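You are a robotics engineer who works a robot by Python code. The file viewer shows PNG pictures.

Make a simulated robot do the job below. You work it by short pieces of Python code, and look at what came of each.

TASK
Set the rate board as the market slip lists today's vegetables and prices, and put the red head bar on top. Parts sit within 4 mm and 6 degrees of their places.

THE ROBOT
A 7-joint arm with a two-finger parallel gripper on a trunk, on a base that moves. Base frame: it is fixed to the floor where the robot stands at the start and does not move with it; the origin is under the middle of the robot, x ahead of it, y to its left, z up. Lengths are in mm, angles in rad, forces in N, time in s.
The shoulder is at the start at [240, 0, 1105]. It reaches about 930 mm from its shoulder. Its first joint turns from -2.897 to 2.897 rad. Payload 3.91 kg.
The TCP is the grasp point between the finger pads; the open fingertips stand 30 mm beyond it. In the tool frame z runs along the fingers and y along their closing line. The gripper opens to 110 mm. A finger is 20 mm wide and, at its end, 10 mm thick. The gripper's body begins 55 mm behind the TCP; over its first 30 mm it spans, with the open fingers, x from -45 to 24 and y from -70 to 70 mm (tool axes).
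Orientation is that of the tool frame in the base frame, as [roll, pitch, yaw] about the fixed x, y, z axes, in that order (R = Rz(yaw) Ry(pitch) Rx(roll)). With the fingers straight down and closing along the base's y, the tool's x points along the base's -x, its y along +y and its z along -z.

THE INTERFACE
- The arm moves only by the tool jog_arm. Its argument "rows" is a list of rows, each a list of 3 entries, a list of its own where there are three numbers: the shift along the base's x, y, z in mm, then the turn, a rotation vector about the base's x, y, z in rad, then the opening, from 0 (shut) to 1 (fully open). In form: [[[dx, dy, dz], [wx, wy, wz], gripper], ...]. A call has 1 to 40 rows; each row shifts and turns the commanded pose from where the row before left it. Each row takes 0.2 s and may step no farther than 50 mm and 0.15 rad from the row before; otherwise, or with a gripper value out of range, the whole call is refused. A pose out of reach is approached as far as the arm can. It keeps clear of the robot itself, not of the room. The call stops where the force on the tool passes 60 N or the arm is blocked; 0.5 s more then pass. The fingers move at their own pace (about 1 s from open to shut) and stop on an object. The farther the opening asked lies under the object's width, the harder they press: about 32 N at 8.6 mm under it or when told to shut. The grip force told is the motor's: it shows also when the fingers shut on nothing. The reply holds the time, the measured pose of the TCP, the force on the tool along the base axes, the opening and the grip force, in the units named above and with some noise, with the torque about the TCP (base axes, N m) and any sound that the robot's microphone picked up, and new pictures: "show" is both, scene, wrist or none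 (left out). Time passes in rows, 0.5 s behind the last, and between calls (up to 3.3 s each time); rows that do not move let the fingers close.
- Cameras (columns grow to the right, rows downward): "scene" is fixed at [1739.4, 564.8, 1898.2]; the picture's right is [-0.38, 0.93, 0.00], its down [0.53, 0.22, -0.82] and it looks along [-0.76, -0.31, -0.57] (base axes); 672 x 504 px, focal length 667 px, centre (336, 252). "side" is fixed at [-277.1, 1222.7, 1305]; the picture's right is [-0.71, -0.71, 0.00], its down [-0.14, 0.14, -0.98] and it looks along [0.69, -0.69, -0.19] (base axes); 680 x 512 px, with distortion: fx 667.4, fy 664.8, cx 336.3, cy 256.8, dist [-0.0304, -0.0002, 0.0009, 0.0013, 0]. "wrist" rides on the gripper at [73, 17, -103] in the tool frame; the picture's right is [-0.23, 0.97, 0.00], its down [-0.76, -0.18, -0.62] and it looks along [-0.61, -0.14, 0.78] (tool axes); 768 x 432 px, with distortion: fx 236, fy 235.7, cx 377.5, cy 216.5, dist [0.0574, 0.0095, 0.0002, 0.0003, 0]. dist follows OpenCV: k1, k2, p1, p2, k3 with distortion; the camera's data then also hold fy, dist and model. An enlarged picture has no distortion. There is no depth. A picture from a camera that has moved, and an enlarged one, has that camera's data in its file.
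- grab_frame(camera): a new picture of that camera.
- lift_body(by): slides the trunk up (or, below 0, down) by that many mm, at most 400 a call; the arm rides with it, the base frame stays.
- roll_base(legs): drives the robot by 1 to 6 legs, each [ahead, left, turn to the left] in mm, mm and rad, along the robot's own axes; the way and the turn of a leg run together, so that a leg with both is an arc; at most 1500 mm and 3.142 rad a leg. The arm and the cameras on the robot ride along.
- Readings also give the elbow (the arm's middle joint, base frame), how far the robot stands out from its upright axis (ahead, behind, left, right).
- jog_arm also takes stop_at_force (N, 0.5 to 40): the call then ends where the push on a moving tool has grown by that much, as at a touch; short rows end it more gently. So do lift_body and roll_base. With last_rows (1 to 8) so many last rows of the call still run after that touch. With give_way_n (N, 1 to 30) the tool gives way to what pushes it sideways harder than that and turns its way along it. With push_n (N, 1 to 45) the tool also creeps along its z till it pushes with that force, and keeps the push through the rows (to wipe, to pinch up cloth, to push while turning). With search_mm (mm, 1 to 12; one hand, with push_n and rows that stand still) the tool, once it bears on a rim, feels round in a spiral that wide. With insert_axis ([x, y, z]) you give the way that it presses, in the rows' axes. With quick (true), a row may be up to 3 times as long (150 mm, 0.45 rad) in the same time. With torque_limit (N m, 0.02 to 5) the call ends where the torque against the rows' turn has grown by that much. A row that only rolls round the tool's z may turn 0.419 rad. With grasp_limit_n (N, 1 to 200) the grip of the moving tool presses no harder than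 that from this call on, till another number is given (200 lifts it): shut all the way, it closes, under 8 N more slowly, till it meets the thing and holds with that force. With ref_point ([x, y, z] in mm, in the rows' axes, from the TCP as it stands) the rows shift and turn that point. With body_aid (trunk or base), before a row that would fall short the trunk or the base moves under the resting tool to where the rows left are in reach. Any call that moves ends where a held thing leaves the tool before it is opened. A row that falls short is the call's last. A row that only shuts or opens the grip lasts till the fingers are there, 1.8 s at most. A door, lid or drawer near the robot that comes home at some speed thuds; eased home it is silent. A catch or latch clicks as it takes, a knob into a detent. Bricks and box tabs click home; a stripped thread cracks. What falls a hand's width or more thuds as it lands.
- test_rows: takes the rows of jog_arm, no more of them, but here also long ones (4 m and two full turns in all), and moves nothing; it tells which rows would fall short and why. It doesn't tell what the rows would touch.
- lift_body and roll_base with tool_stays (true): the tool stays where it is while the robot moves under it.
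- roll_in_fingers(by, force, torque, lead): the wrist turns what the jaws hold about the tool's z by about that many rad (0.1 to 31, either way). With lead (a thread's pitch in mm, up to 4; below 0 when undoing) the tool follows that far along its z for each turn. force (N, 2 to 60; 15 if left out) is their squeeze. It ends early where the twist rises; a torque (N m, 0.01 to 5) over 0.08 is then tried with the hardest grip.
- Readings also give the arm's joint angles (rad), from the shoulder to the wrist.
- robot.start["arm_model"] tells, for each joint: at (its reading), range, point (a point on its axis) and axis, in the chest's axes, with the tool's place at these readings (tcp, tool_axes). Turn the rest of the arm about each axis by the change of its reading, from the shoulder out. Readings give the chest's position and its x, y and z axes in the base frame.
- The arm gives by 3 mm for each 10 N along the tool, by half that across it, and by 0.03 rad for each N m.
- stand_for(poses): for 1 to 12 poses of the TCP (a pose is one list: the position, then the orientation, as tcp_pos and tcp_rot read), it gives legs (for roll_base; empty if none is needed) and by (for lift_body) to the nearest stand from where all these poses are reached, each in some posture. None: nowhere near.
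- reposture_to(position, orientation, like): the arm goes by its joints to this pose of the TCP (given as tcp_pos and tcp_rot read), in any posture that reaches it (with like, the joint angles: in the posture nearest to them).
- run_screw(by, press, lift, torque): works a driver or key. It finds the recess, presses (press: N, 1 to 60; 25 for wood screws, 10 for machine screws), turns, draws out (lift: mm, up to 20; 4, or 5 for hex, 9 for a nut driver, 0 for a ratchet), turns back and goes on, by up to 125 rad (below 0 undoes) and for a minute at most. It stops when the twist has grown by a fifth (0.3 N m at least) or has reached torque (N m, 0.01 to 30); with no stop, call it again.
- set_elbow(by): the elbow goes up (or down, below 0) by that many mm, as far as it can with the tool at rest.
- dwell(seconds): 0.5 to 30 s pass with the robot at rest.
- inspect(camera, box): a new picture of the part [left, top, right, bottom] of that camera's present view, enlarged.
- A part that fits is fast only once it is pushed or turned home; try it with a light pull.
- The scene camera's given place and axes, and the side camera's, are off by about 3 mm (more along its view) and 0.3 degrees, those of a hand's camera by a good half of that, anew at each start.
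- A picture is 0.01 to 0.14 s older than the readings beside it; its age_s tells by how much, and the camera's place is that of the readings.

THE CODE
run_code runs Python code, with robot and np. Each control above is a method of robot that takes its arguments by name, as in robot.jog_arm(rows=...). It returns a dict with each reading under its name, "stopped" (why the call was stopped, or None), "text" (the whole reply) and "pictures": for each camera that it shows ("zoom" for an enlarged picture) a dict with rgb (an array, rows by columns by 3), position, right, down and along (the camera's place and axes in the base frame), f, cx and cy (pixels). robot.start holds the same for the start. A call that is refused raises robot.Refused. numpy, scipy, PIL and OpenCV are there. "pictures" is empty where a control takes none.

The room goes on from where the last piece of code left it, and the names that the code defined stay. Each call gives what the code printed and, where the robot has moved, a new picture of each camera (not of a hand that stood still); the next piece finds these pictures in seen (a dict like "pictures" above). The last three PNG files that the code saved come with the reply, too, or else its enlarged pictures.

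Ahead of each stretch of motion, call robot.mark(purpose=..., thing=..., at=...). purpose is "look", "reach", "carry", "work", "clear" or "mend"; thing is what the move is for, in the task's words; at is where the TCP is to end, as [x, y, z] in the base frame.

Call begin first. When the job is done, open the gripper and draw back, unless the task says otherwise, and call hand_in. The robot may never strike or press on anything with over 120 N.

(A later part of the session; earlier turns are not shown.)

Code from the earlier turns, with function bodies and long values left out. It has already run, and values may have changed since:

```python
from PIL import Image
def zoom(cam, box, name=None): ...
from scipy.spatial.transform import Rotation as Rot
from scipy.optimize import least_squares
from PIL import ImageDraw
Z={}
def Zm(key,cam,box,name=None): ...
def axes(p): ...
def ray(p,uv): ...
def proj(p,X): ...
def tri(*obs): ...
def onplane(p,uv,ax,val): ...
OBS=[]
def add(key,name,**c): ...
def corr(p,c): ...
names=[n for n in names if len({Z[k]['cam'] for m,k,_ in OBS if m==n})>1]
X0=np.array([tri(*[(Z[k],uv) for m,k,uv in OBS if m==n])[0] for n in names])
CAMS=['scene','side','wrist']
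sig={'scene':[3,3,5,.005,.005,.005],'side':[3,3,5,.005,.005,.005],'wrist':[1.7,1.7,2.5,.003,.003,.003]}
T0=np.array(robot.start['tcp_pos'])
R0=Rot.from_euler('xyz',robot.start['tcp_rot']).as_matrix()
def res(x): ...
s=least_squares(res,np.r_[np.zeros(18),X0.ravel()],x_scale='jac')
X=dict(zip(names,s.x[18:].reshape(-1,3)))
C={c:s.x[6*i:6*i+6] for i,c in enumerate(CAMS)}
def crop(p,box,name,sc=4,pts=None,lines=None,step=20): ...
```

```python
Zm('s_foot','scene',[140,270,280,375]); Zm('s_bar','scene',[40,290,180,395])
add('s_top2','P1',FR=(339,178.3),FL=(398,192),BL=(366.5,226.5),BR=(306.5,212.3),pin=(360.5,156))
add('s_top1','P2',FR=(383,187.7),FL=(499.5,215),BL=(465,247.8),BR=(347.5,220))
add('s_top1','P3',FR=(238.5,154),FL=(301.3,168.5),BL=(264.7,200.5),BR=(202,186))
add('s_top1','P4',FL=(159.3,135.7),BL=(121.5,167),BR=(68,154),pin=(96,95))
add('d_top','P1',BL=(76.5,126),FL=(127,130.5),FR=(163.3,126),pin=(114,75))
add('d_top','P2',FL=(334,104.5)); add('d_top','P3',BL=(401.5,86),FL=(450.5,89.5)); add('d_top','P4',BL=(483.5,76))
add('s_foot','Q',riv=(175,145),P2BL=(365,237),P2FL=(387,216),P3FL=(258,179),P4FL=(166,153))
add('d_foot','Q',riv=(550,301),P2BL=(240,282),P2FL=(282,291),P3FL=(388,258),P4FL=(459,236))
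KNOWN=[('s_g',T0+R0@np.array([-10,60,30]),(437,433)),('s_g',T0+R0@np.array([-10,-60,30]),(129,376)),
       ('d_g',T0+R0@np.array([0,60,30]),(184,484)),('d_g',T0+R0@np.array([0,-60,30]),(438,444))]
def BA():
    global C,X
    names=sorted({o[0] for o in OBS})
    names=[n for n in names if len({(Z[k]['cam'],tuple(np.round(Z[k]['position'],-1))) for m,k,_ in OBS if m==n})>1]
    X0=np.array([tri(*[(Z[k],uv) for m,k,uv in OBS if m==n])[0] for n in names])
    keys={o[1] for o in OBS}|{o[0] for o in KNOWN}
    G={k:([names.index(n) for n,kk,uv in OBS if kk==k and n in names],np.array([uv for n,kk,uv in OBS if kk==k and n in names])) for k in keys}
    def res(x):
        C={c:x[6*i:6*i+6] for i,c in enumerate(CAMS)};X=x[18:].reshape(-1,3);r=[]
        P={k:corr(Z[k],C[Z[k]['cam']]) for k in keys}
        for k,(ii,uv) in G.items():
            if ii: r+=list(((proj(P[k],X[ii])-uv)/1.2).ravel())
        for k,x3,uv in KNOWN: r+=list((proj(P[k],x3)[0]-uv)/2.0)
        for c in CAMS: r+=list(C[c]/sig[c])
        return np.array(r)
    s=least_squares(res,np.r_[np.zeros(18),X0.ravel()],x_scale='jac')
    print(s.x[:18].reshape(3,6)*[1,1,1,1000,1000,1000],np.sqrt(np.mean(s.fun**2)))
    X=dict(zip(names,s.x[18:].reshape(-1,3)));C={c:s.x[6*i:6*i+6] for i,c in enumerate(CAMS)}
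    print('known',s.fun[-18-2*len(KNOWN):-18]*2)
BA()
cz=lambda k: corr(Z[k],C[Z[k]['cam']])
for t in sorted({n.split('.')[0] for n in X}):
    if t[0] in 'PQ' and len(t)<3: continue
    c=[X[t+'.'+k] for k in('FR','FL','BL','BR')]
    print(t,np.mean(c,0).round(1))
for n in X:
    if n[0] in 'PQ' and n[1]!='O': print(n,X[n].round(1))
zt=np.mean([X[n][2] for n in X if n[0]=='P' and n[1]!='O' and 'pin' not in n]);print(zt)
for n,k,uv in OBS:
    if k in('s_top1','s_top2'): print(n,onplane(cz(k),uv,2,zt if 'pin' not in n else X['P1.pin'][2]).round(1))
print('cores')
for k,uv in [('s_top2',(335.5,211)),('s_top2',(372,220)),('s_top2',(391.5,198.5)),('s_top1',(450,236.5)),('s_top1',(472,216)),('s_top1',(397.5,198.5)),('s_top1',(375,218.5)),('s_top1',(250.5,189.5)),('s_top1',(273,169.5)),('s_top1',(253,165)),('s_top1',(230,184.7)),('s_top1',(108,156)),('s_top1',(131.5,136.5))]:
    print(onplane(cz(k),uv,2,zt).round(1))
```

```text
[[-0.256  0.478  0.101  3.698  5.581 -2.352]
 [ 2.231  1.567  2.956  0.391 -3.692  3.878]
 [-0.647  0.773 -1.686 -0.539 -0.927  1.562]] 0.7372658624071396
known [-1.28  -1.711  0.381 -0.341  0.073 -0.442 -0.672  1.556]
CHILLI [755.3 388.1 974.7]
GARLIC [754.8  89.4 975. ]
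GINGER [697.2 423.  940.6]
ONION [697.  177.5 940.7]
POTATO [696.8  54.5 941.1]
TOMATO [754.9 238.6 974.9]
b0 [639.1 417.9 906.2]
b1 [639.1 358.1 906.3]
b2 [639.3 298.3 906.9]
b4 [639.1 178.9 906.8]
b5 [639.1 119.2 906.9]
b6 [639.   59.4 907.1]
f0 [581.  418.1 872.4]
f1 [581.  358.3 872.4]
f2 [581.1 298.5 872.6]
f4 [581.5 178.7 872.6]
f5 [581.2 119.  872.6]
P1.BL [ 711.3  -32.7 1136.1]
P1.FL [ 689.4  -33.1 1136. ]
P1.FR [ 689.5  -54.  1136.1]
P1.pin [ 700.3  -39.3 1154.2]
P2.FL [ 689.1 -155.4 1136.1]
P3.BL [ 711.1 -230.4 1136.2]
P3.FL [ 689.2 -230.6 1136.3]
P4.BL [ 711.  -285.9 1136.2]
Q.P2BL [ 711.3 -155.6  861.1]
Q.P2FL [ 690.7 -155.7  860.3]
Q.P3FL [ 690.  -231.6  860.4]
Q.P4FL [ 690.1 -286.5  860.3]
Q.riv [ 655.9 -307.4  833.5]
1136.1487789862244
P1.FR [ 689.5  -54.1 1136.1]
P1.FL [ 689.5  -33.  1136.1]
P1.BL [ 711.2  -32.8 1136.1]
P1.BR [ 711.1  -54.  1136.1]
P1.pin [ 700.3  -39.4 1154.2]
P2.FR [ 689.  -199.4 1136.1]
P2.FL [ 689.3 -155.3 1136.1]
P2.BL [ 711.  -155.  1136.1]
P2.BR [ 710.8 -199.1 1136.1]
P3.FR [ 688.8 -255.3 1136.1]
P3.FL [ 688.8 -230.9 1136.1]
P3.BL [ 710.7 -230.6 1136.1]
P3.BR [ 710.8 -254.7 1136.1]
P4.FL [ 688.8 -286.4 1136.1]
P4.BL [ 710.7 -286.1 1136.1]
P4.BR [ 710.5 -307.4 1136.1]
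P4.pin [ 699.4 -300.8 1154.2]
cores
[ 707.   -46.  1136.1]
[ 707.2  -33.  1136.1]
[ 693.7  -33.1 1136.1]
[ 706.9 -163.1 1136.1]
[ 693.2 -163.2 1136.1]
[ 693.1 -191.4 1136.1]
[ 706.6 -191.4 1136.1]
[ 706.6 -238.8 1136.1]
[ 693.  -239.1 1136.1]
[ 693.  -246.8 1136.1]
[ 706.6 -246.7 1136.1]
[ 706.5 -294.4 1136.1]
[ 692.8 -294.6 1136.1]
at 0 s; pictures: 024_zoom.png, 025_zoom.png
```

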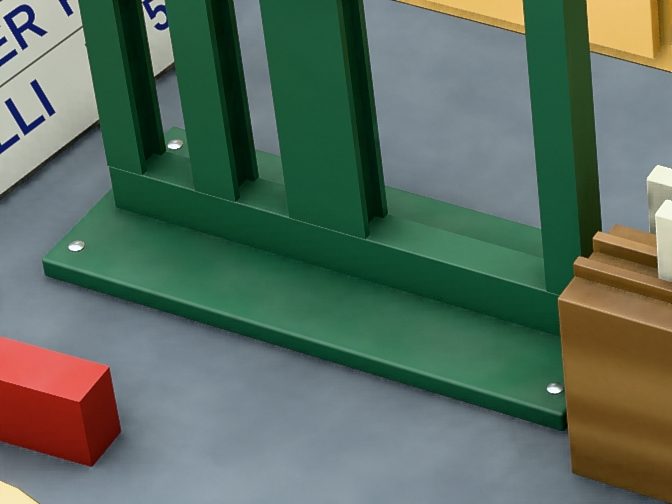

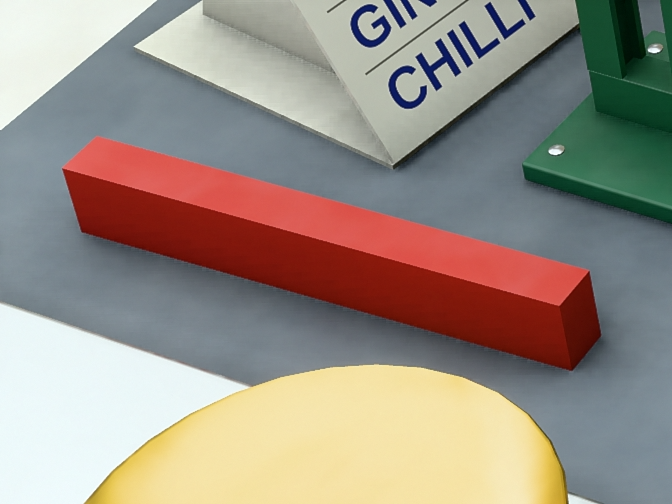

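```python
p=cz('d_r3')
for nm,uv in dict(base_bot=(166,491),base_top=(166,470),step_bot=(34,414),step_top=(32,304),tab=(34,435),railF_top=(127,425),railF_bot=(127,449),railF_back=(114,420),railB_top=(83,407),railB_back=(71,402)).items():
    print(nm,onplane(p,uv,1,487).round(1))
print('corner',tri((p,(166,470)),(cz('s_r1'),(603,264))))
p=cz('d_r1');print('tile bottom', onplane(p,(106,430),1,478).round(1),onplane(p,(93,425),1,478).round(1),onplane(p,(91,290),1,478).round(1))
p=cz('s_bar')
for zz in (820,822):
    b1=onplane(p,(82,232),2,zz);b2=onplane(p,(572,371),2,zz);b3=onplane(p,(601,335),2,zz)
    print(b1,b2,b3,np.linalg.norm(b1-b2),np.linalg.norm(b2-b3))
    print(onplane(p,(561,306),0,b2[0]),onplane(p,(63,169),0,b1[0]))
Zm('s_slip','scene',[40,160,220,340]);Zm('d_slip','side',[400,180,590,330])
print('slip top',tri((cz('s_slip'),(128,160)),(cz('d_slip'),(385,73))))
print('slip bot',tri((cz('s_slip'),(313,459)),(cz('d_slip'),(270,398))))
AM=robot.start['arm_model'];CH=np.array(robot.start['chest position'])
def fk(q,ch=CH):
    R=np.eye(3);t=np.zeros(3);P=[]
    for i in range(7):
        a=np.array(AM['axis'][i]);a=a/np.linalg.norm(a);pt=np.array(AM['point'][i]);P.append(R@pt+t+ch)
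        Ri=Rot.from_rotvec(a*(q[i]-AM['at'][i])).as_matrix();t=t+R@(pt-Ri@pt);R=R@Ri
    return R@np.array(AM['tcp'])+t+ch,R@np.array(AM['tool_axes']).T,np.array(P)
RA=np.array([[0,1,0],[1,0,0],[0,0,-1.]]).T
lo,hi=np.array(AM['range']).T
def ik(T,R,q0,ch=CH,q3=None):
    def f(q):
        t,r,P=fk(q,ch);return np.r_[t-T,300*Rot.from_matrix(r@R.T).as_rotvec(),0.5*(q-q0),0 if q3 is None else 8*(q[2]-q3)]
    s=least_squares(f,np.clip(q0,lo+1e-3,hi-1e-3),bounds=(lo,hi));return s.x,np.linalg.norm(s.fun[:6])
q=np.array(AM['at'])
for T in [(755,388,985),(700,-105,1205),(700,-270,1205),(581,418,880),(697,54,950),(581,59,880),(880,-330,870)]:
    for q3 in (-0.9,0):
        qq,e=ik(np.array(T),RA,q,q3=q3);print(T,qq.round(2),round(e,1),fk(qq)[2][3].round(0))
print(robot.test_rows(rows=[[[401,102,-130],[0,0,-1.5708],0.25],[[0,0,-80],[0,0,0],0.25],[[0,0,230],[0,0,0],0.25],[[-55,-493,0],[0,0,0],0.25],[[0,-166,0],[0,0,0],0.25],[[0,0,-90],[0,0,0],0.25]])['text'])
```

```text
base_bot [547.4 487.  823.4]
base_top [547.2 487.  829.8]
step_bot [605.5 487.  829.8]
step_top [605.3 487.  864.2]
tab [605.7 487.  823.2]
railF_top [563.8 487.  838.6]
railF_bot [564.  487.  831.2]
railF_back [569.5 487.  838.5]
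railB_top [583.2 487.  838.5]
railB_back [588.5 487.  838.5]
corner (array([552.657, 482.494, 826.6  ]), [0.28, 0.28])
tile bottom [696.9 478.  896.7] [703.5 478.  896.8] [702.4 478.  940.5]
[ 875.429 -500.933  820.   ] [ 865.211 -218.571  820.   ] [ 839.287 -219.819  820.   ] 282.5473738122485 25.95392127460118
[ 865.211 -217.422  862.174] [ 875.429 -500.665  861.319]
[ 877.033 -498.956  822.   ] [ 866.833 -217.117  822.   ] [ 840.958 -218.364  822.   ] 282.0230454193967 25.905758102363894
[ 866.833 -215.971  864.095] [ 877.033 -498.688  863.242]
slip top (array([ 757.843, -530.128, 1086.32 ]), [0.28, 0.28])
slip bot (array([ 772.034, -391.443,  818.123]), [0.74, 0.74])
(755, 388, 985) [-0.21  1.37 -0.94  1.1  -2.08  2.01 -0.45] 0.0 [ 583.  101. 1053.]
(755, 388, 985) [-0.21  1.37 -0.94  1.1  -2.08  2.01 -0.45] 0.4 [ 583.  101. 1053.]
(700, -105, 1205) [ 1.07  1.93 -1.11  1.56 -1.18  2.01 -0.91] 0.1 [ 427. -276. 1246.]
(700, -105, 1205) [ 1.07  1.92 -1.11  1.56 -1.18  2.01 -0.91] 0.3 [ 427. -277. 1245.]
(700, -270, 1205) [ 1.24  1.94 -1.2   1.31 -1.28  2.01 -1.36] 0.1 [ 378. -303. 1248.]
(700, -270, 1205) [ 1.24  1.94 -1.19  1.31 -1.28  2.01 -1.36] 0.4 [ 378. -303. 1248.]
(581, 418, 880) [-0.17  1.08 -1.12  1.65 -2.08  2.01  0.01] 0.1 [554.  84. 948.]
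(581, 418, 880) [-0.17  1.07 -1.12  1.65 -2.08  2.01  0.01] 0.3 [554.  84. 948.]
(697, 54, 950) [ 0.77  1.26 -1.21  1.95 -1.75  2.01 -0.49] 0.1 [ 511. -219. 1008.]
(697, 54, 950) [ 0.77  1.26 -1.21  1.95 -1.75  2.01 -0.49] 0.2 [ 511. -219. 1008.]
(581, 59, 880) [ 0.97  1.08 -1.42  2.34 -1.85  2.01 -0.31] 0.1 [ 449. -246.  942.]
(581, 59, 880) [ 0.97  1.08 -1.42  2.34 -1.84  2.01 -0.31] 0.3 [ 449. -246.  942.]
(880, -330, 870) [ 0.62  1.41 -0.91  0.37 -2.25  1.64 -1.9 ] 0.0 [ 548. -186. 1071.]
(880, -330, 870) [ 0.53  1.35 -0.28  0.37 -2.86  1.7  -2.  ] 0.1 [ 555. -172. 1061.]
every row is in reach
at 0 s; pictures: scene, wrist, side, 026_zoom.png, 027_zoom.png
```

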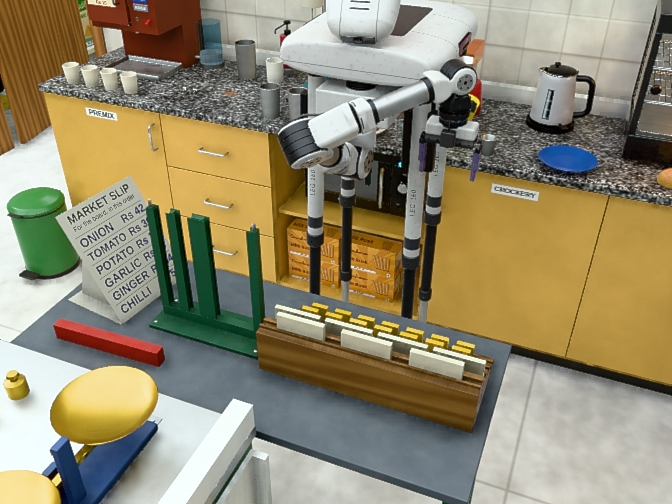

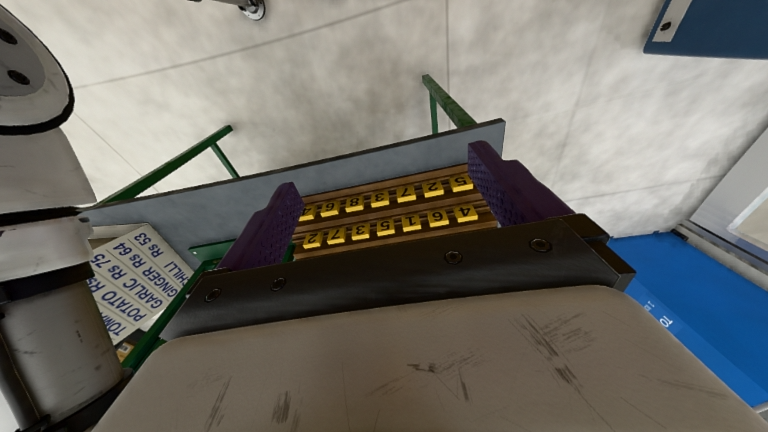

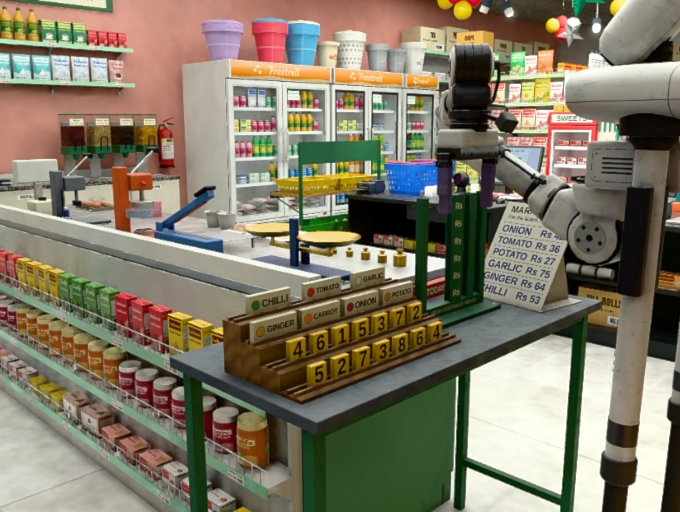

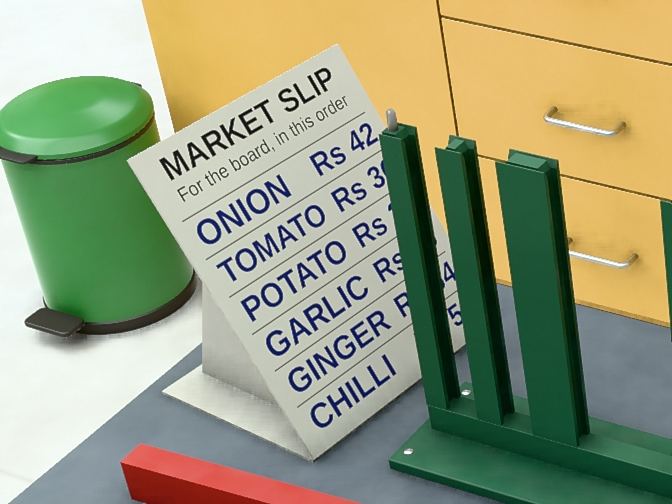

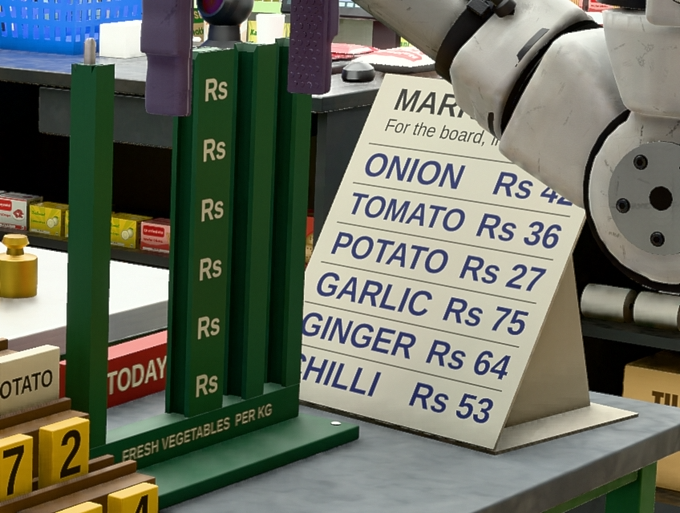

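```python
RW=Rot.from_rotvec([0,0,-0.002]).as_matrix()@RA
ST=dict(T=T0.copy(),R=R0.copy(),g=1.0,last=robot.start)
def curve(pts,rad):
    pts=[np.array(p,float) for p in pts];out=[pts[0]]
    for i in range(1,len(pts)-1):
        a,b,c=pts[i-1],pts[i],pts[i+1];r=rad[i-1];r1,r2=(r,r) if np.isscalar(r) else r
        p0=b+(a-b)/np.linalg.norm(a-b)*min(r1,np.linalg.norm(out[-1]-b));p2=b+(c-b)/np.linalg.norm(c-b)*min(r2,np.linalg.norm(c-b))
        out+=list(np.linspace(out[-1],p0,30)[1:])
        out+=[(1-t)**2*p0+2*t*(1-t)*b+t*t*p2 for t in np.linspace(0,1,40)[1:]]
    out+=list(np.linspace(out[-1],pts[-1],60)[1:]);out=np.array(out)
    keep=np.r_[True,np.linalg.norm(np.diff(out,axis=0),axis=1)>1e-6];return out[keep]
def timed(P,v=240,acc=500,vf=None):
    s=np.r_[0,np.cumsum(np.linalg.norm(np.diff(P,axis=0),axis=1))];S=np.linspace(0,s[-1],600);ds=S[1]
    Q=np.array([np.interp(S,s,P[:,k]) for k in range(3)]).T
    V=np.full(len(S),float(v)) if vf is None else np.minimum(v,[vf(q,u,s[-1]) for q,u in zip(Q,S)]).astype(float)
    V[0]=V[-1]=0
    for i in range(1,len(S)):V[i]=min(V[i],np.sqrt(V[i-1]**2+2*acc*ds))
    for i in range(len(S)-2,-1,-1):V[i]=min(V[i],np.sqrt(V[i+1]**2+2*acc*ds))
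    t=np.r_[0,np.cumsum(2*ds/(V[1:]+V[:-1]))];n=max(1,int(np.ceil(t[-1]/0.2)))
    u=np.interp(np.linspace(0,t[-1],n+1),t,S)
    return np.array([np.interp(u,S,Q[:,k]) for k in range(3)]).T,u/s[-1]
def plan(pts,rad=(),R=None,g=None,v=240,acc=500,vf=None,span=(0,0.9),start=None):
    Q,u=timed(curve([ST['T'] if start is None else start]+list(pts),rad),v,acc,vf)
    w=np.zeros(3) if R is None else Rot.from_matrix(R@ST['R'].T).as_rotvec()
    f=np.clip((u-span[0])/(span[1]-span[0]),0,1)
    return [[(Q[i+1]-Q[i]).tolist(),(w*(f[i+1]-f[i])).tolist(),float(ST['g'] if g is None else g)] for i in range(len(Q)-1)]
def still(n,g): return [[[0,0,0],[0,0,0],float(g)] for _ in range(n)]
def rep(r):
    Rm=Rot.from_euler('xyz',r['tcp_rot']).as_matrix()
    print('t',r['time_s'],'stop',r['stopped'],'pos',r['tcp_pos'],'err',(np.array(r['tcp_pos'])-ST['T']).round(1),'rot',(1000*Rot.from_matrix(Rm@RW.T).as_rotvec()).round(0),'F',r['wrist_force'],'M',r['ft_torque'],'gap',r['finger_gap'],r['gripper_force'],'elbow',r['elbow'],'chest',r['chest position'])
def run(rows,**kw):
    r=robot.jog_arm(rows=rows,**kw)
    if r['stopped']:
        print(r['text']);ST['T']=np.array(r['tcp_pos']);ST['R']=Rot.from_euler('xyz',r['tcp_rot']).as_matrix()
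    else:
        for d,w,g in rows: ST['T']=ST['T']+d;ST['R']=Rot.from_rotvec(w).as_matrix()@ST['R']
        ST['g']=rows[-1][2]
    ST['last']=r;rep(r);return r
GO=26/110
rows=plan([(755.3,388.1,1150),(755.3,388.1,1030)],[(250,100)],R=RW,g=GO,v=200,span=(0,0.95))
print(len(rows),max(np.linalg.norm(r[1]) for r in rows))
robot.mark(purpose='reach',thing='CHILLI tile',at=[755.3,388.1,980])
r=run(rows);print(r['joint angles'])
```

```text
15 0.12858175630515814
t 3.5 stop None pos [755.6, 386.4, 1031.1] err [ 0.3 -1.7  1.1] rot [-2. -2.  1.] F [0.4, -0.2, -0.1] M [0.0, -0.01, -0.02] gap 25.8 0.0 elbow [582.5, 72.1, 1194.9] chest [139.8, -0.4, 1106.0]
[-0.108, 1.827, -1.616, 1.051, -1.328, 1.66, -0.407]
at 4 s; pictures: scene, wrist, side
```

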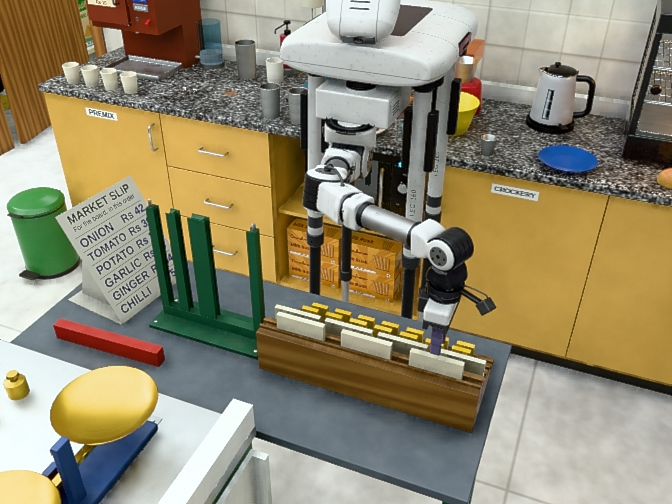

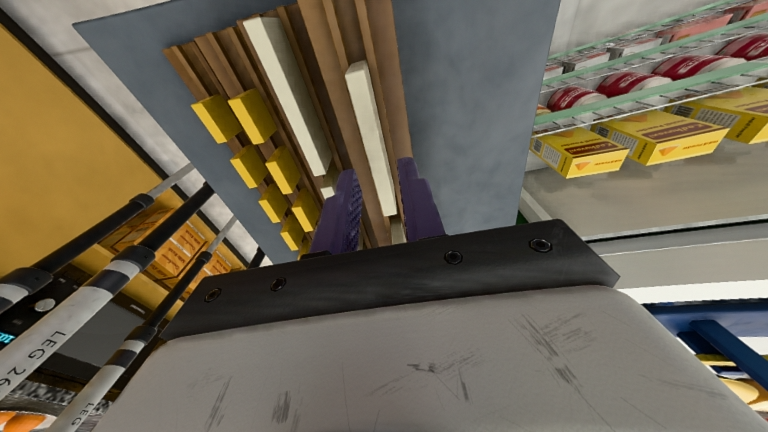

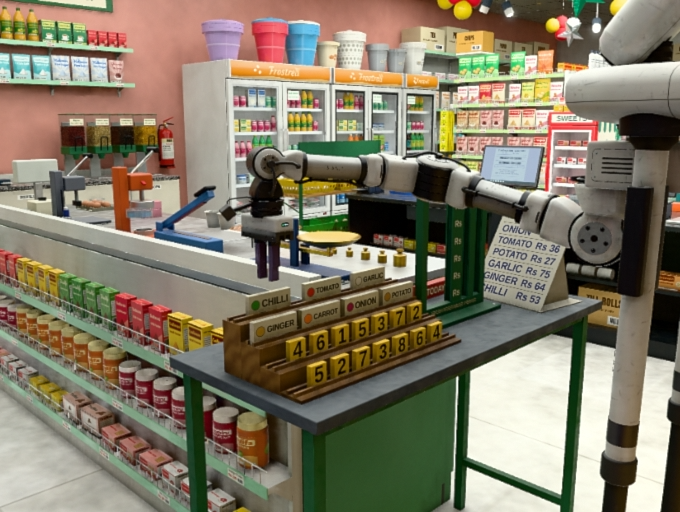

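```python
def Zr(key,cam,box):
    r=robot.inspect(camera=cam,box=[int(b) for b in box]);Z[key]=r['pictures']['zoom'];Z[key]['cam']=cam
    if 'tcp_pos' in r: Z[key]['T']=np.array(r['tcp_pos']);Z[key]['R']=Rot.from_euler('xyz',r['tcp_rot']).as_matrix()
    return r
def Zat(key,cam,X3,w=100):
    p=corr(robot.start['pictures'][cam],C[cam]);u,v=proj(p,X3)[0]
    return Zr(key,cam,[u-w/2,v-w*.375,u+w/2,v+w*.375])
r=Zat('s1','scene',[755,388,990]);print(r.keys(),r['text'])
Zat('d1','side',[755,388,990]);Zr('w1','wrist',[180,0,580,225])
def boxlines(c,h,R=np.eye(3)):
    L=[]
    for a in range(3):
        o=[i for i in range(3) if i!=a]
        for s1 in(1,-1):
            for s2 in(1,-1):
                v=np.zeros((2,3));v[:,o[0]]=s1*h[o[0]];v[:,o[1]]=s2*h[o[1]];v[:,a]=[h[a],-h[a]];L.append(np.array(c)+v@R.T)
    return L
def fingers(T,R,gap):
    return sum([boxlines(T+R@[0,s*(gap/2+5),17],[10,5,13],R) for s in(1,-1)],[])
L=ST['last'];T=np.array(L['tcp_pos']);R=Rot.from_euler('xyz',L['tcp_rot']).as_matrix()
LL=fingers(T,R,25.8)+boxlines([755.3,388.1,974.7-22.5],[6,55,22.5])+boxlines([697.2,423,940.6-22.5],[6,55,22.5])+boxlines([639.1,417.9,906.3-22.5],[6,20,22.5])+boxlines([581,418.1,872.4-22.5],[6,20,22.5])
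crop(cz('s1'),(120,120,560,440),'a.png',2,lines=[proj(cz('s1'),l) for l in LL],step=40)
crop(cz('d1'),(120,120,560,440),'b.png',2,lines=[proj(cz('d1'),l) for l in LL],step=40)
crop(cz('w1'),(0,0,560,430),'c.png',2,lines=[proj(cz('w1'),l) for l in LL],step=40)
```

```text
dict_keys(['stopped', 'text', '6.72 times; it has an f, cx and cy of its own', 'pictures']) 6.72 times; it has an f, cx and cy of its own
at 4 s; pictures: a.png, b.png, c.png
```

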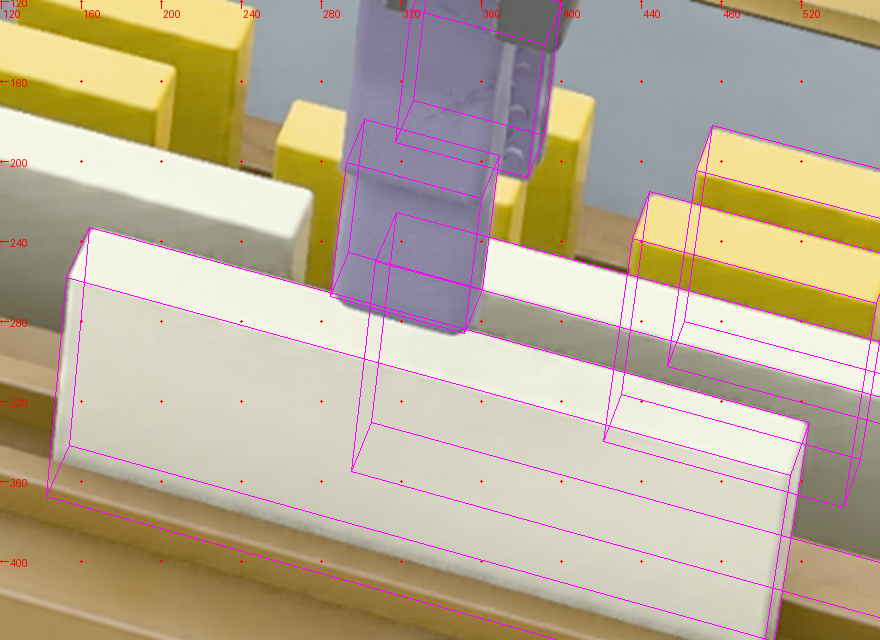

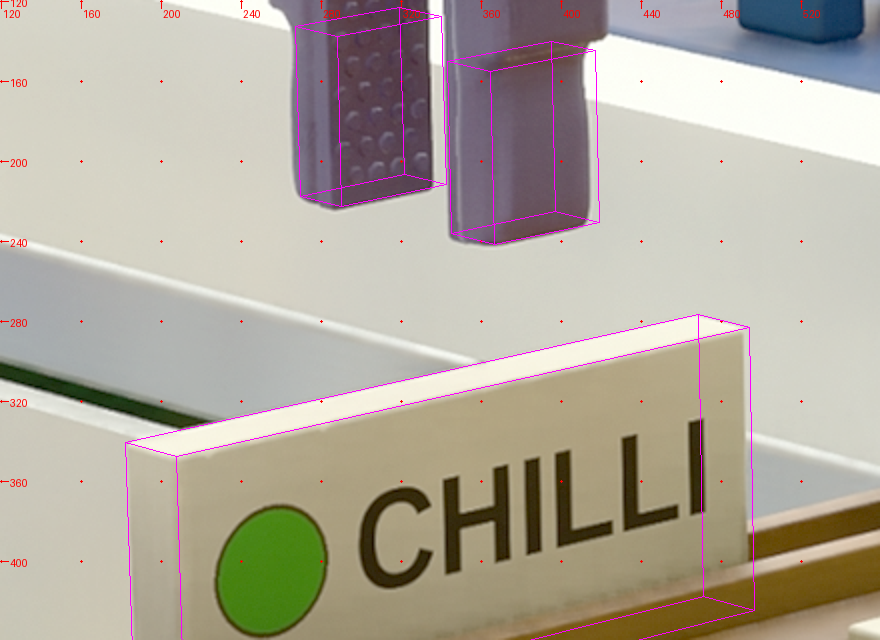

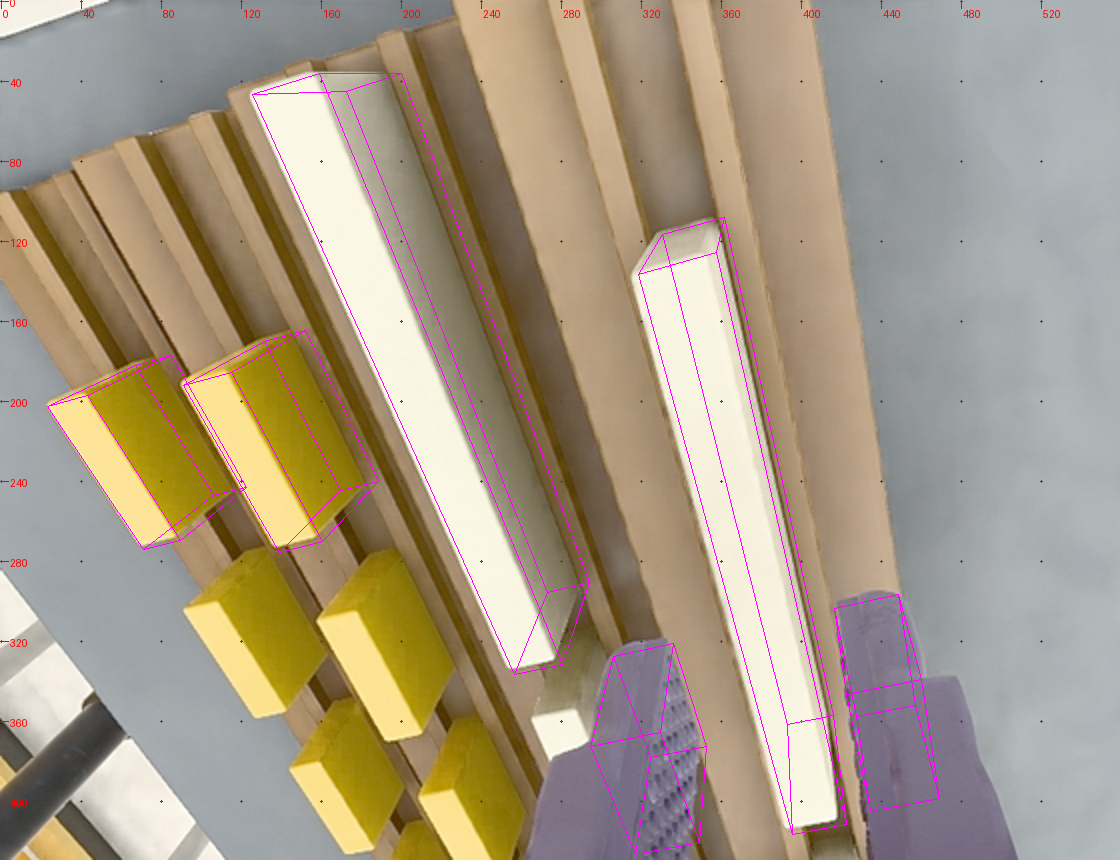

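```python
rows1=rows;q1=np.array(ST['last']['joint angles'])
Z['w1']['T']=T;Z['w1']['R']=R
r=run(plan([(755.0,389.6,979)],v=100)+still(1,0));print(r['joint angles'])
def jac(q,ch=CH):
    t,r,_=fk(q,ch);J=np.zeros((6,7))
    for i in range(7):
        d=q.copy();d[i]+=1e-5;t2,r2,_=fk(d,ch);J[:,i]=np.r_[(t2-t)/1000,Rot.from_matrix(r2@r.T).as_rotvec()]/1e-5
    return J
def sim(q,rows,ch=CH,n=3):
    q=np.array(q,float);T,R,_=fk(q,ch);out=[]
    for d,w,g in rows:
        for k in range(n):
            T=T+np.array(d)/n;R=Rot.from_rotvec(np.array(w)/n).as_matrix()@R
            for it in range(2):
                t,r,_=fk(q,ch);q=q+np.linalg.pinv(jac(q,ch))@np.r_[(T-t)/1000,Rot.from_matrix(R@r.T).as_rotvec()]
        out.append(q)
    return np.array(out)
print(sim(AM['at'],rows1)[-1],q1, fk(q1)[0],fk(q1)[2][3])
```

```text
t 5.4 stop None pos [755.0, 388.9, 979.5] err [ 0.  -0.7  0.5] rot [-2. -2.  1.] F [0.6, -1.1, -0.2] M [0.03, 0.02, 0.01] gap 11.3 31.6 elbow [590.8, 68.0, 1172.1] chest [139.8, -0.4, 1105.9]
[-0.094, 1.765, -1.651, 1.103, -1.365, 1.588, -0.38]
[-0.11   1.83  -1.619  1.047 -1.32   1.659 -0.406] [-0.108  1.827 -1.616  1.051 -1.328  1.66  -0.407] [ 755.976  386.881 1030.838] [ 582.587   72.245 1195.655]
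at 5 s; pictures: scene, wrist, side
```

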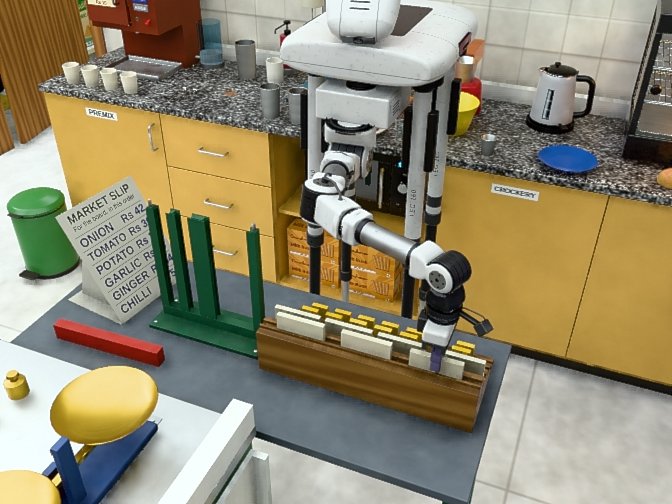

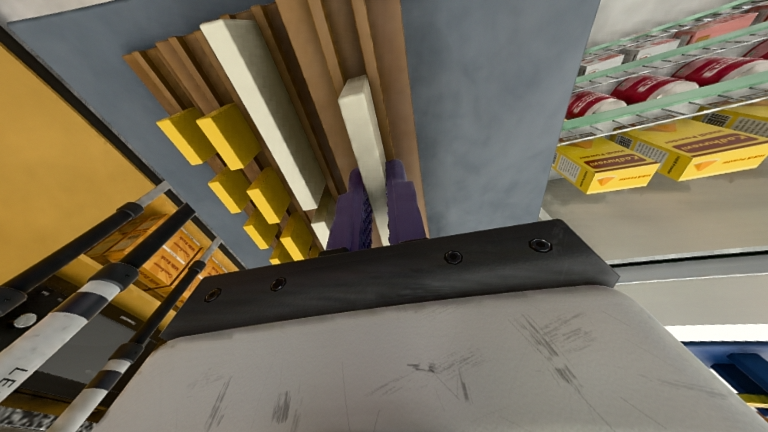

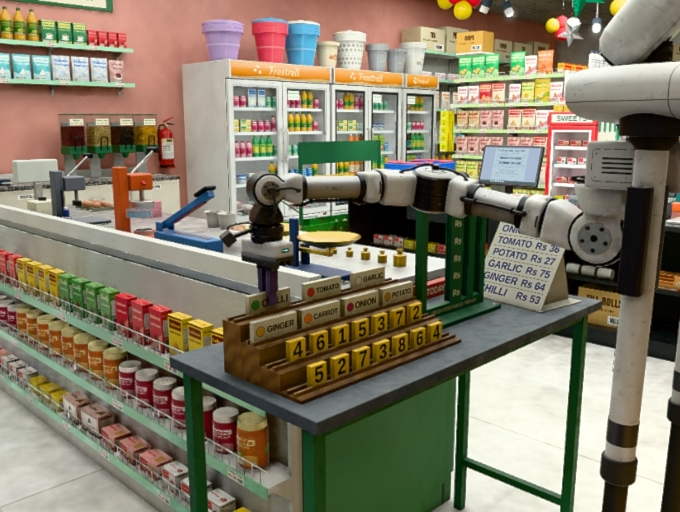

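```python
TILE={'CHILLI':(755.2,388.4,974.7),'TOMATO':(754.9,238.9,974.7),'GARLIC':(754.6,89.5,974.7),'GINGER':(697.2,423.3,940.7),'ONION':(696.8,177.6,940.7),'POTATO':(696.5,54.6,940.7)}
for i in range(7):
    TILE['f%d'%i]=(581.2-.1*i,418.3-59.8*i,872.7);TILE['b%d'%i]=(639.2-.1*i,418.3-59.8*i,906.7)
DIG=dict(zip(['f%d'%i for i in range(7)]+['b%d'%i for i in range(7)],'5273864'+'4615372'))
CHN=[(700.2,-104.6),(699.9,-215.0),(699.7,-270.6)]
SEQ=['CHILLI','b3','b4','GINGER','f5','f6','GARLIC','b5','f0','POTATO','b6','f2','TOMATO','f3','b1','ONION','b0','f1']
print([DIG.get(s,s) for s in SEQ])
def carry_pts(G,ch,zend,H=1240):
    G=np.array(G,float);x,y=ch
    yk=min(G[1],max(40.,y+0.45*(G[1]-y)))
    p1=G+[0,0,90];p2=np.array([x+(G[0]-x)*(yk-y)/(G[1]-y)*0.6,yk,H]);p3=np.array([x,y,H]);l=np.linalg.norm(p2-p1)
    return [p1,p2,p3,(x,y,zend)],[(60,l*.4),(min(l*.5,70 if yk<100 else 120),max(20,yk-10)),(50,28)]
def reach_pts(S,G,H=1222):
    S=np.array(S,float);G=np.array(G,float)
    yk=min(G[1],max(50.,S[1]+0.45*(G[1]-S[1])))
    p1=np.array([S[0],S[1],H]);p2=np.array([S[0]+(G[0]-S[0])*(yk-S[1])/(G[1]-S[1])*0.6,yk,H]);p3=G+[0,0,90];l=np.linalg.norm(p3-p2)
    return [p1,p2,p3,G],[(45,45),(max(20,yk-0),min(l*.5,120)),(l*.4,50)]
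def dbox(P,lo_,hi_): return np.linalg.norm(np.maximum(0,np.maximum(np.array(lo_)-P,P-np.array(hi_))),axis=-1)
BOARD=([689,-308,820],[711,-33,1155]);SLIP=([540,-620,820],[775,-500,1090]);SLIP2=([540,-620,820],[775,-390,900]);SLIP3=([540,-620,820],[775,-435,1030])
def clear(q,ch=CH):
    t,R,P=fk(q,ch);m={}
    for nm,a,b,rad in(('upper',P[1],P[3],55),('elbow',P[3],P[3],65),('fore',P[3],P[5],42),('wrist',P[5],P[5],62),('hand',P[5],t-R[:,2]*100,42)):
        pts=np.linspace(a,b,25);m[nm]=min(dbox(pts,*B).min() for B in(BOARD,SLIP,SLIP2,SLIP3))-rad
    k=min(m,key=m.get);return round(m[k]),k
def simjob(q,seq,i0=0,ch=CH):
    for i,s in enumerate(seq):
        G=np.array(TILE[s])+[0,0,5]
        if i:
            pts,rad=reach_pts(S,G);Q=sim(q,plan(pts,rad,start=S),ch,1);q=Q[-1]
            print(s,'reach',min(clear(a,ch) for a in Q),q.round(2),fk(q,ch)[2][3].round(0),'lim',np.minimum(Q-lo,hi-Q).min(0).round(2)[[1,2,3,5]])
        pts,rad=carry_pts(G,CHN[(i+i0)%3],1112);Q=sim(q,plan(pts,rad,start=G),ch,1);q=Q[-1];S=pts[-1]
        print('   carry',len(Q),min(clear(a,ch) for a in Q),q.round(2),fk(q,ch)[2][3].round(0),'lim',np.minimum(Q-lo,hi-Q).min(0).round(2)[[1,2,3,5]])
simjob(np.array(ST['last']['joint angles']),SEQ)
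```

```text
['CHILLI', '5', '3', 'GINGER', '6', '4', 'GARLIC', '7', '5', 'POTATO', '2', '7', 'TOMATO', '3', '6', 'ONION', '4', '2']
   carry 18 (16, 'hand') [ 1.13  1.8  -1.21  1.75 -1.27  1.87 -0.86] [ 419. -300. 1201.] lim [ 0.09  0.92  0.82 -0.02]
b3 reach (25, 'hand') [ 0.42  1.78 -1.68  1.94 -1.42  1.4  -0.07] [ 577. -112. 1175.] lim [0.14 0.88 0.62 0.  ]
   carry 19 (16, 'hand') [ 1.25  1.76 -1.2   1.61 -1.36  1.93 -1.14] [ 381. -324. 1185.] lim [ 0.1   0.9   0.63 -0.07]
b4 reach (26, 'hand') [ 0.59  1.76 -1.65  2.04 -1.44  1.42 -0.14] [ 554. -168. 1169.] lim [ 0.15  0.91  0.53 -0.05]
   carry 19 (16, 'hand') [ 1.29  1.74 -1.19  1.51 -1.42  1.95 -1.29] [ 370. -330. 1179.] lim [ 0.1   0.93  0.53 -0.1 ]
GINGER reach (26, 'hand') [-0.13  1.75 -1.69  1.25 -1.37  1.52 -0.21] [ 588.   79. 1165.] lim [ 0.15  0.87  0.97 -0.08]
   carry 19 (16, 'hand') [ 1.12  1.79 -1.2   1.75 -1.28  1.88 -0.86] [ 420. -300. 1198.] lim [ 0.09  0.88  0.82 -0.03]
f5 reach (26, 'hand') [ 0.79  1.71 -1.7   2.29 -1.55  1.38 -0.08] [ 516. -229. 1152.] lim [ 0.15  0.86  0.27 -0.  ]
   carry 18 (16, 'hand') [ 1.24  1.74 -1.18  1.61 -1.38  1.95 -1.13] [ 384. -324. 1178.] lim [ 0.11  0.89  0.27 -0.09]
f6 reach (26, 'hand') [ 0.99  1.65 -1.67  2.34 -1.59  1.44 -0.22] [ 467. -280. 1131.] lim [ 0.17  0.89  0.22 -0.07]
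   carry 19 (16, 'hand') [ 1.27  1.71 -1.16  1.51 -1.45  1.98 -1.28] [ 374. -330. 1170.] lim [ 0.12  0.92  0.22 -0.12]
GARLIC reach (-15, 'fore') [ 0.68  1.68 -1.46  1.7  -1.45  1.67 -0.54] [ 539. -199. 1148.] lim [ 0.2   1.11  0.86 -0.1 ]
   carry 14 (-10, 'fore') [ 1.1   1.74 -1.16  1.75 -1.32  1.93 -0.84] [ 428. -300. 1181.] lim [ 0.17  1.12  0.82 -0.08]
b5 reach (26, 'hand') [ 0.76  1.64 -1.58  2.11 -1.52  1.53 -0.22] [ 524. -223. 1132.] lim [ 0.2   0.99  0.45 -0.05]
   carry 18 (16, 'hand') [ 1.22  1.69 -1.14  1.61 -1.42  1.99 -1.12] [ 390. -324. 1165.] lim [ 0.16  1.01  0.45 -0.13]
f0 reach (26, 'hand') [-0.08  1.7  -1.75  1.65 -1.45  1.38  0.14] [ 593.   63. 1147.] lim [ 0.19  0.82  0.74 -0.11]
   carry 23 (16, 'hand') [ 1.26  1.69 -1.14  1.51 -1.47  2.01 -1.28] [ 378. -330. 1162.] lim [ 0.16  0.83  0.72 -0.14]
POTATO reach (0, 'fore') [ 0.85  1.6  -1.47  1.95 -1.51  1.66 -0.47] [ 502. -249. 1119.] lim [ 0.23  1.1   0.61 -0.13]
   carry 14 (0, 'fore') [ 1.09  1.72 -1.14  1.75 -1.34  1.96 -0.84] [ 432. -299. 1172.] lim [ 0.19  1.11  0.62 -0.1 ]
b6 reach (26, 'hand') [ 0.93  1.56 -1.53  2.16 -1.56  1.61 -0.34] [ 484. -267. 1104.] lim [ 0.23  1.03  0.41 -0.08]
   carry 17 (16, 'hand') [ 1.21  1.66 -1.1   1.61 -1.45  2.03 -1.12] [ 395. -323. 1155.] lim [ 0.2   1.05  0.41 -0.16]
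f2 reach (25, 'hand') [ 0.26  1.66 -1.69  1.98 -1.54  1.43  0.14] [ 596.  -58. 1135.] lim [ 0.24  0.88  0.57 -0.14]
   carry 21 (16, 'hand') [ 1.25  1.65 -1.1   1.51 -1.51  2.05 -1.28] [ 383. -329. 1151.] lim [ 0.2   0.89  0.57 -0.18]
TOMATO reach (24, 'fore') [ 0.32  1.66 -1.46  1.51 -1.49  1.69 -0.37] [ 591.  -80. 1142.] lim [ 0.26  1.11  1.05 -0.16]
   carry 15 (16, 'hand') [ 1.07  1.67 -1.1   1.75 -1.37  2.01 -0.83] [ 439. -298. 1159.] lim [ 0.22  1.12  0.82 -0.14]
f3 reach (25, 'hand') [ 0.44  1.6  -1.65  2.11 -1.59  1.49  0.1 ] [ 581. -121. 1115.] lim [ 0.26  0.92  0.46 -0.12]
   carry 19 (16, 'hand') [ 1.19  1.63 -1.07  1.61 -1.48  2.07 -1.11] [ 401. -322. 1144.] lim [ 0.23  0.94  0.46 -0.19]
b1 reach (26, 'hand') [ 0.1   1.63 -1.59  1.66 -1.52  1.54 -0.01] [ 601.   -0. 1126.] lim [ 0.27  0.97  0.81 -0.18]
   carry 22 (16, 'hand') [ 1.23  1.62 -1.06  1.51 -1.55  2.08 -1.27] [ 388. -328. 1142.] lim [ 0.24  0.98  0.81 -0.21]
ONION reach (26, 'hand') [ 0.54  1.57 -1.45  1.84 -1.54  1.69 -0.27] [ 566. -157. 1109.] lim [ 0.29  1.12  0.72 -0.19]
   carry 15 (16, 'hand') [ 1.05  1.64 -1.07  1.75 -1.4   2.05 -0.82] [ 445. -296. 1147.] lim [ 0.26  1.13  0.73 -0.17]
b0 reach (26, 'hand') [-0.07  1.62 -1.6   1.48 -1.52  1.55 -0.02] [ 596.   60. 1124.] lim [ 0.26  0.97  0.83 -0.15]
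   carry 22 (16, 'hand') [ 1.18  1.61 -1.05  1.61 -1.5   2.08 -1.11] [ 404. -321. 1139.] lim [ 0.23  0.98  0.89 -0.21]
f1 reach (26, 'hand') [ 0.1   1.6  -1.65  1.83 -1.57  1.49  0.16] [ 601.   -1. 1113.] lim [ 0.3   0.92  0.66 -0.19]
   carry 22 (16, 'hand') [ 1.22  1.61 -1.04  1.51 -1.57  2.1  -1.27] [ 391. -327. 1136.] lim [ 0.25  0.93  0.66 -0.23]
at 5 s; pictures: none, as the robot has not moved
```

```python
AX=np.array([np.array(a)/np.linalg.norm(a) for a in AM['axis']]);PT=np.array(AM['point']);Q0=np.array(AM['at'])
KK=[np.array([[0,-a[2],a[1]],[a[2],0,-a[0]],[-a[1],a[0],0]]) for a in AX];TA=np.array(AM['tool_axes']).T
def fkj(q,ch=CH):
    R=np.eye(3);t=np.zeros(3);P=[];A=[]
    for i in range(7):
        P.append(R@PT[i]+t+ch);A.append(R@AX[i]);a=q[i]-Q0[i]
        Ri=np.eye(3)+np.sin(a)*KK[i]+(1-np.cos(a))*KK[i]@KK[i];t=t+R@(PT[i]-Ri@PT[i]);R=R@Ri
    return R@np.array(AM['tcp'])+t+ch,R@TA,np.array(P),np.array(A)
fk=lambda q,ch=CH:fkj(q,ch)[:3]
def jac(q,ch=CH):
    t,r,P,A=fkj(q,ch);return np.c_[np.cross(A,t-P)/1000,A].T
def swivel(q,q3,ch=CH):
    q=np.array(q,float);T,R,_=fk(q,ch)
    for it in range(400):
        n=np.linalg.svd(jac(q,ch))[2][-1];e=q3-q[2]
        if abs(e)<1e-3:break
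        q=q+n*np.clip(e/n[2],-.04,.04)
        t,r,_=fk(q,ch);q=q+np.linalg.pinv(jac(q,ch))@np.r_[(T-t)/1000,Rot.from_matrix(R@r.T).as_rotvec()]
    return q
def clear(q,ch=CH):
    t,R,P=fk(q,ch);m={}
    for nm,a,b,rad in(('upper',P[1],P[3],55),('elbow',P[3],P[3],65),('fore',P[3],P[5],42),('wrist',P[5],P[5],62)):
        pts=np.linspace(a,b,25);m[nm]=min(dbox(pts,*B).min() for B in(BOARD,SLIP,SLIP2,SLIP3))-rad
    k=min(m,key=m.get);return round(m[k]),k
def simsum(q,seq,ch,i0=0,S=None):
    allq=[];cl=[]
    for i,s in enumerate(seq):
        G=np.array(TILE[s])+[0,0,5]
        if S is not None:
            pts,rad=reach_pts(S,G);Q=sim(q,plan(pts,rad,start=S),ch,1);q=Q[-1];allq+=list(Q);cl.append((min(clear(a,ch) for a in Q),s))
        pts,rad=carry_pts(G,CHN[(i+i0)%3],1112);Q=sim(q,plan(pts,rad,start=G),ch,1);q=Q[-1];S=pts[-1];allq+=list(Q)
    Q=np.array(allq);print('  ',sorted(cl)[:3],'lim',np.minimum(Q-lo,hi-Q).min(0).round(2),q.round(2),fk(q,ch)[2][3].round(0))
qn=np.array(ST['last']['joint angles'])
for dz in(0,60):
    ch=CH+[0,0,dz];qa=sim(qn,[[[0,0,-dz],[0,0,0],0]],ch,6)[-1]
    for q3 in(-1.65,-1.1,-0.6,0.6,1.1,1.5):
        qb=swivel(qa,q3,ch);print(dz,qb.round(2),fk(qb,ch)[2][3].round(0));simsum(qb,SEQ,ch)
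```

```text
0 [-0.09  1.76 -1.65  1.1  -1.37  1.59 -0.38] [ 589.   68. 1173.]
   [((-15, 'fore'), 'GARLIC'), ((0, 'fore'), 'POTATO'), ((24, 'fore'), 'TOMATO')] lim [ 1.58  0.09  0.82  0.22  1.27 -0.23  1.66] [ 1.22  1.61 -1.04  1.51 -1.57  2.1  -1.27] [ 391. -327. 1136.]
0 [-0.16  1.44 -1.1   1.1  -1.92  1.92 -0.4 ] [ 589.   87. 1074.]
   [((-1, 'fore'), 'GARLIC'), ((12, 'fore'), 'POTATO'), ((20, 'fore'), 'TOMATO')] lim [ 1.84  0.51  1.4   0.22  0.51 -0.95  1.58] [ 0.96  1.32 -0.59  1.51 -2.07  2.47 -1.4 ] [ 461. -280. 1046.]
0 [-0.35  1.23 -0.6   1.1  -2.46  2.15 -0.58] [ 561.  137. 1013.]
   [((15, 'fore'), 'GARLIC'), ((19, 'fore'), 'POTATO'), ((20, 'fore'), 'TOMATO')] lim [ 1.91  0.57  1.68  0.22  0.24 -1.17  1.48] [ 0.95  1.32 -0.59  1.51 -2.08  2.48 -1.4 ] [ 462. -279. 1045.]
0 [-0.95  1.23  0.6   1.1  -3.83  2.14 -1.27] [ 459.  272. 1013.]
   [((5, 'fore'), 'b3'), ((5, 'fore'), 'f5'), ((6, 'fore'), 'b5')] lim [ 1.41  0.56  1.71  0.22 -1.64 -1.19  0.14] [ 0.1   1.33  0.6   1.51 -4.22  2.47 -2.81] [ 592.  -56. 1047.]
0 [-1.14  1.44  1.1   1.1  -4.37  1.92 -1.44] [ 419.  312. 1074.]
   [((13, 'fore'), 'f1'), ((17, 'fore'), 'ONION'), ((17, 'fore'), 'b1')] lim [ 1.29  0.3   1.3   0.22 -2.14 -0.73  0.07] [-0.02  1.43  0.79  1.51 -4.45  2.32 -2.89] [ 600.  -18. 1078.]
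0 [-1.2   1.67  1.5   1.1  -4.77  1.68 -1.48] [ 401.  321. 1145.]
   [((26, 'wrist'), 'POTATO'), ((44, 'wrist'), 'b6'), ((72, 'wrist'), 'GARLIC')] lim [ 1.15 -0.49  0.54  0.22 -2.93  0.06  0.21] [-0.22  2.41  1.96  1.51 -5.6   1.36 -2.58] [ 490.   22. 1366.]
60 [-0.08  1.66 -1.65  1.13 -1.46  1.54 -0.36] [ 594.   65. 1195.]
   [((-12, 'fore'), 'GARLIC'), ((0, 'fore'), 'POTATO'), ((23, 'fore'), 'TOMATO')] lim [ 1.55  0.21  0.76  0.23  1.08 -0.22  1.71] [ 1.23  1.46 -1.05  1.59 -1.68  2.08 -1.27] [ 387. -330. 1144.]
60 [-0.15  1.33 -1.1   1.13 -2.01  1.87 -0.42] [ 584.   83. 1094.]
   [((4, 'fore'), 'GARLIC'), ((18, 'fore'), 'POTATO'), ((25, 'fore'), 'TOMATO')] lim [ 1.8   0.66  1.26  0.23  0.34 -0.88  1.58] [ 0.99  1.19 -0.64  1.59 -2.14  2.42 -1.42] [ 446. -277. 1059.]
60 [-0.34  1.12 -0.6   1.13 -2.52  2.08 -0.61] [ 551.  131. 1036.]
   [((5, 'fore'), 'GARLIC'), ((18, 'fore'), 'POTATO'), ((25, 'fore'), 'TOMATO')] lim [ 1.87  0.72  1.49  0.23  0.16 -1.03  1.53] [ 0.99  1.19 -0.64  1.59 -2.14  2.42 -1.42] [ 446. -277. 1059.]
60 [-0.96  1.12  0.6   1.13 -3.77  2.08 -1.24] [ 450.  263. 1036.]
   [((15, 'fore'), 'b3'), ((16, 'fore'), 'b1'), ((16, 'fore'), 'b5')] lim [ 1.37  0.72  1.56  0.23 -1.57 -1.06  0.2 ] [ 0.07  1.19  0.63  1.59 -4.14  2.43 -2.78] [ 582.  -47. 1059.]
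60 [-1.15  1.33  1.1   1.13 -4.27  1.87 -1.43] [ 414.  308. 1094.]
   [((17, 'fore'), 'f1'), ((18, 'fore'), 'b1'), ((19, 'fore'), 'ONION')] lim [ 1.29  0.48  1.16  0.23 -2.02 -0.77  0.05] [ 0.01  1.24  0.73  1.59 -4.25  2.36 -2.83] [ 588.  -28. 1073.]
60 [-1.21  1.56  1.5   1.13 -4.68  1.63 -1.49] [ 399.  324. 1166.]
   [((26, 'wrist'), 'POTATO'), ((44, 'wrist'), 'b6'), ((72, 'wrist'), 'GARLIC')] lim [ 1.15 -0.21  0.66  0.23 -2.66  0.09  0.13] [-0.27  2.22  1.83  1.59 -5.37  1.35 -2.73] [ 531.   46. 1375.]
at 5 s; pictures: none, as the robot has not moved
```

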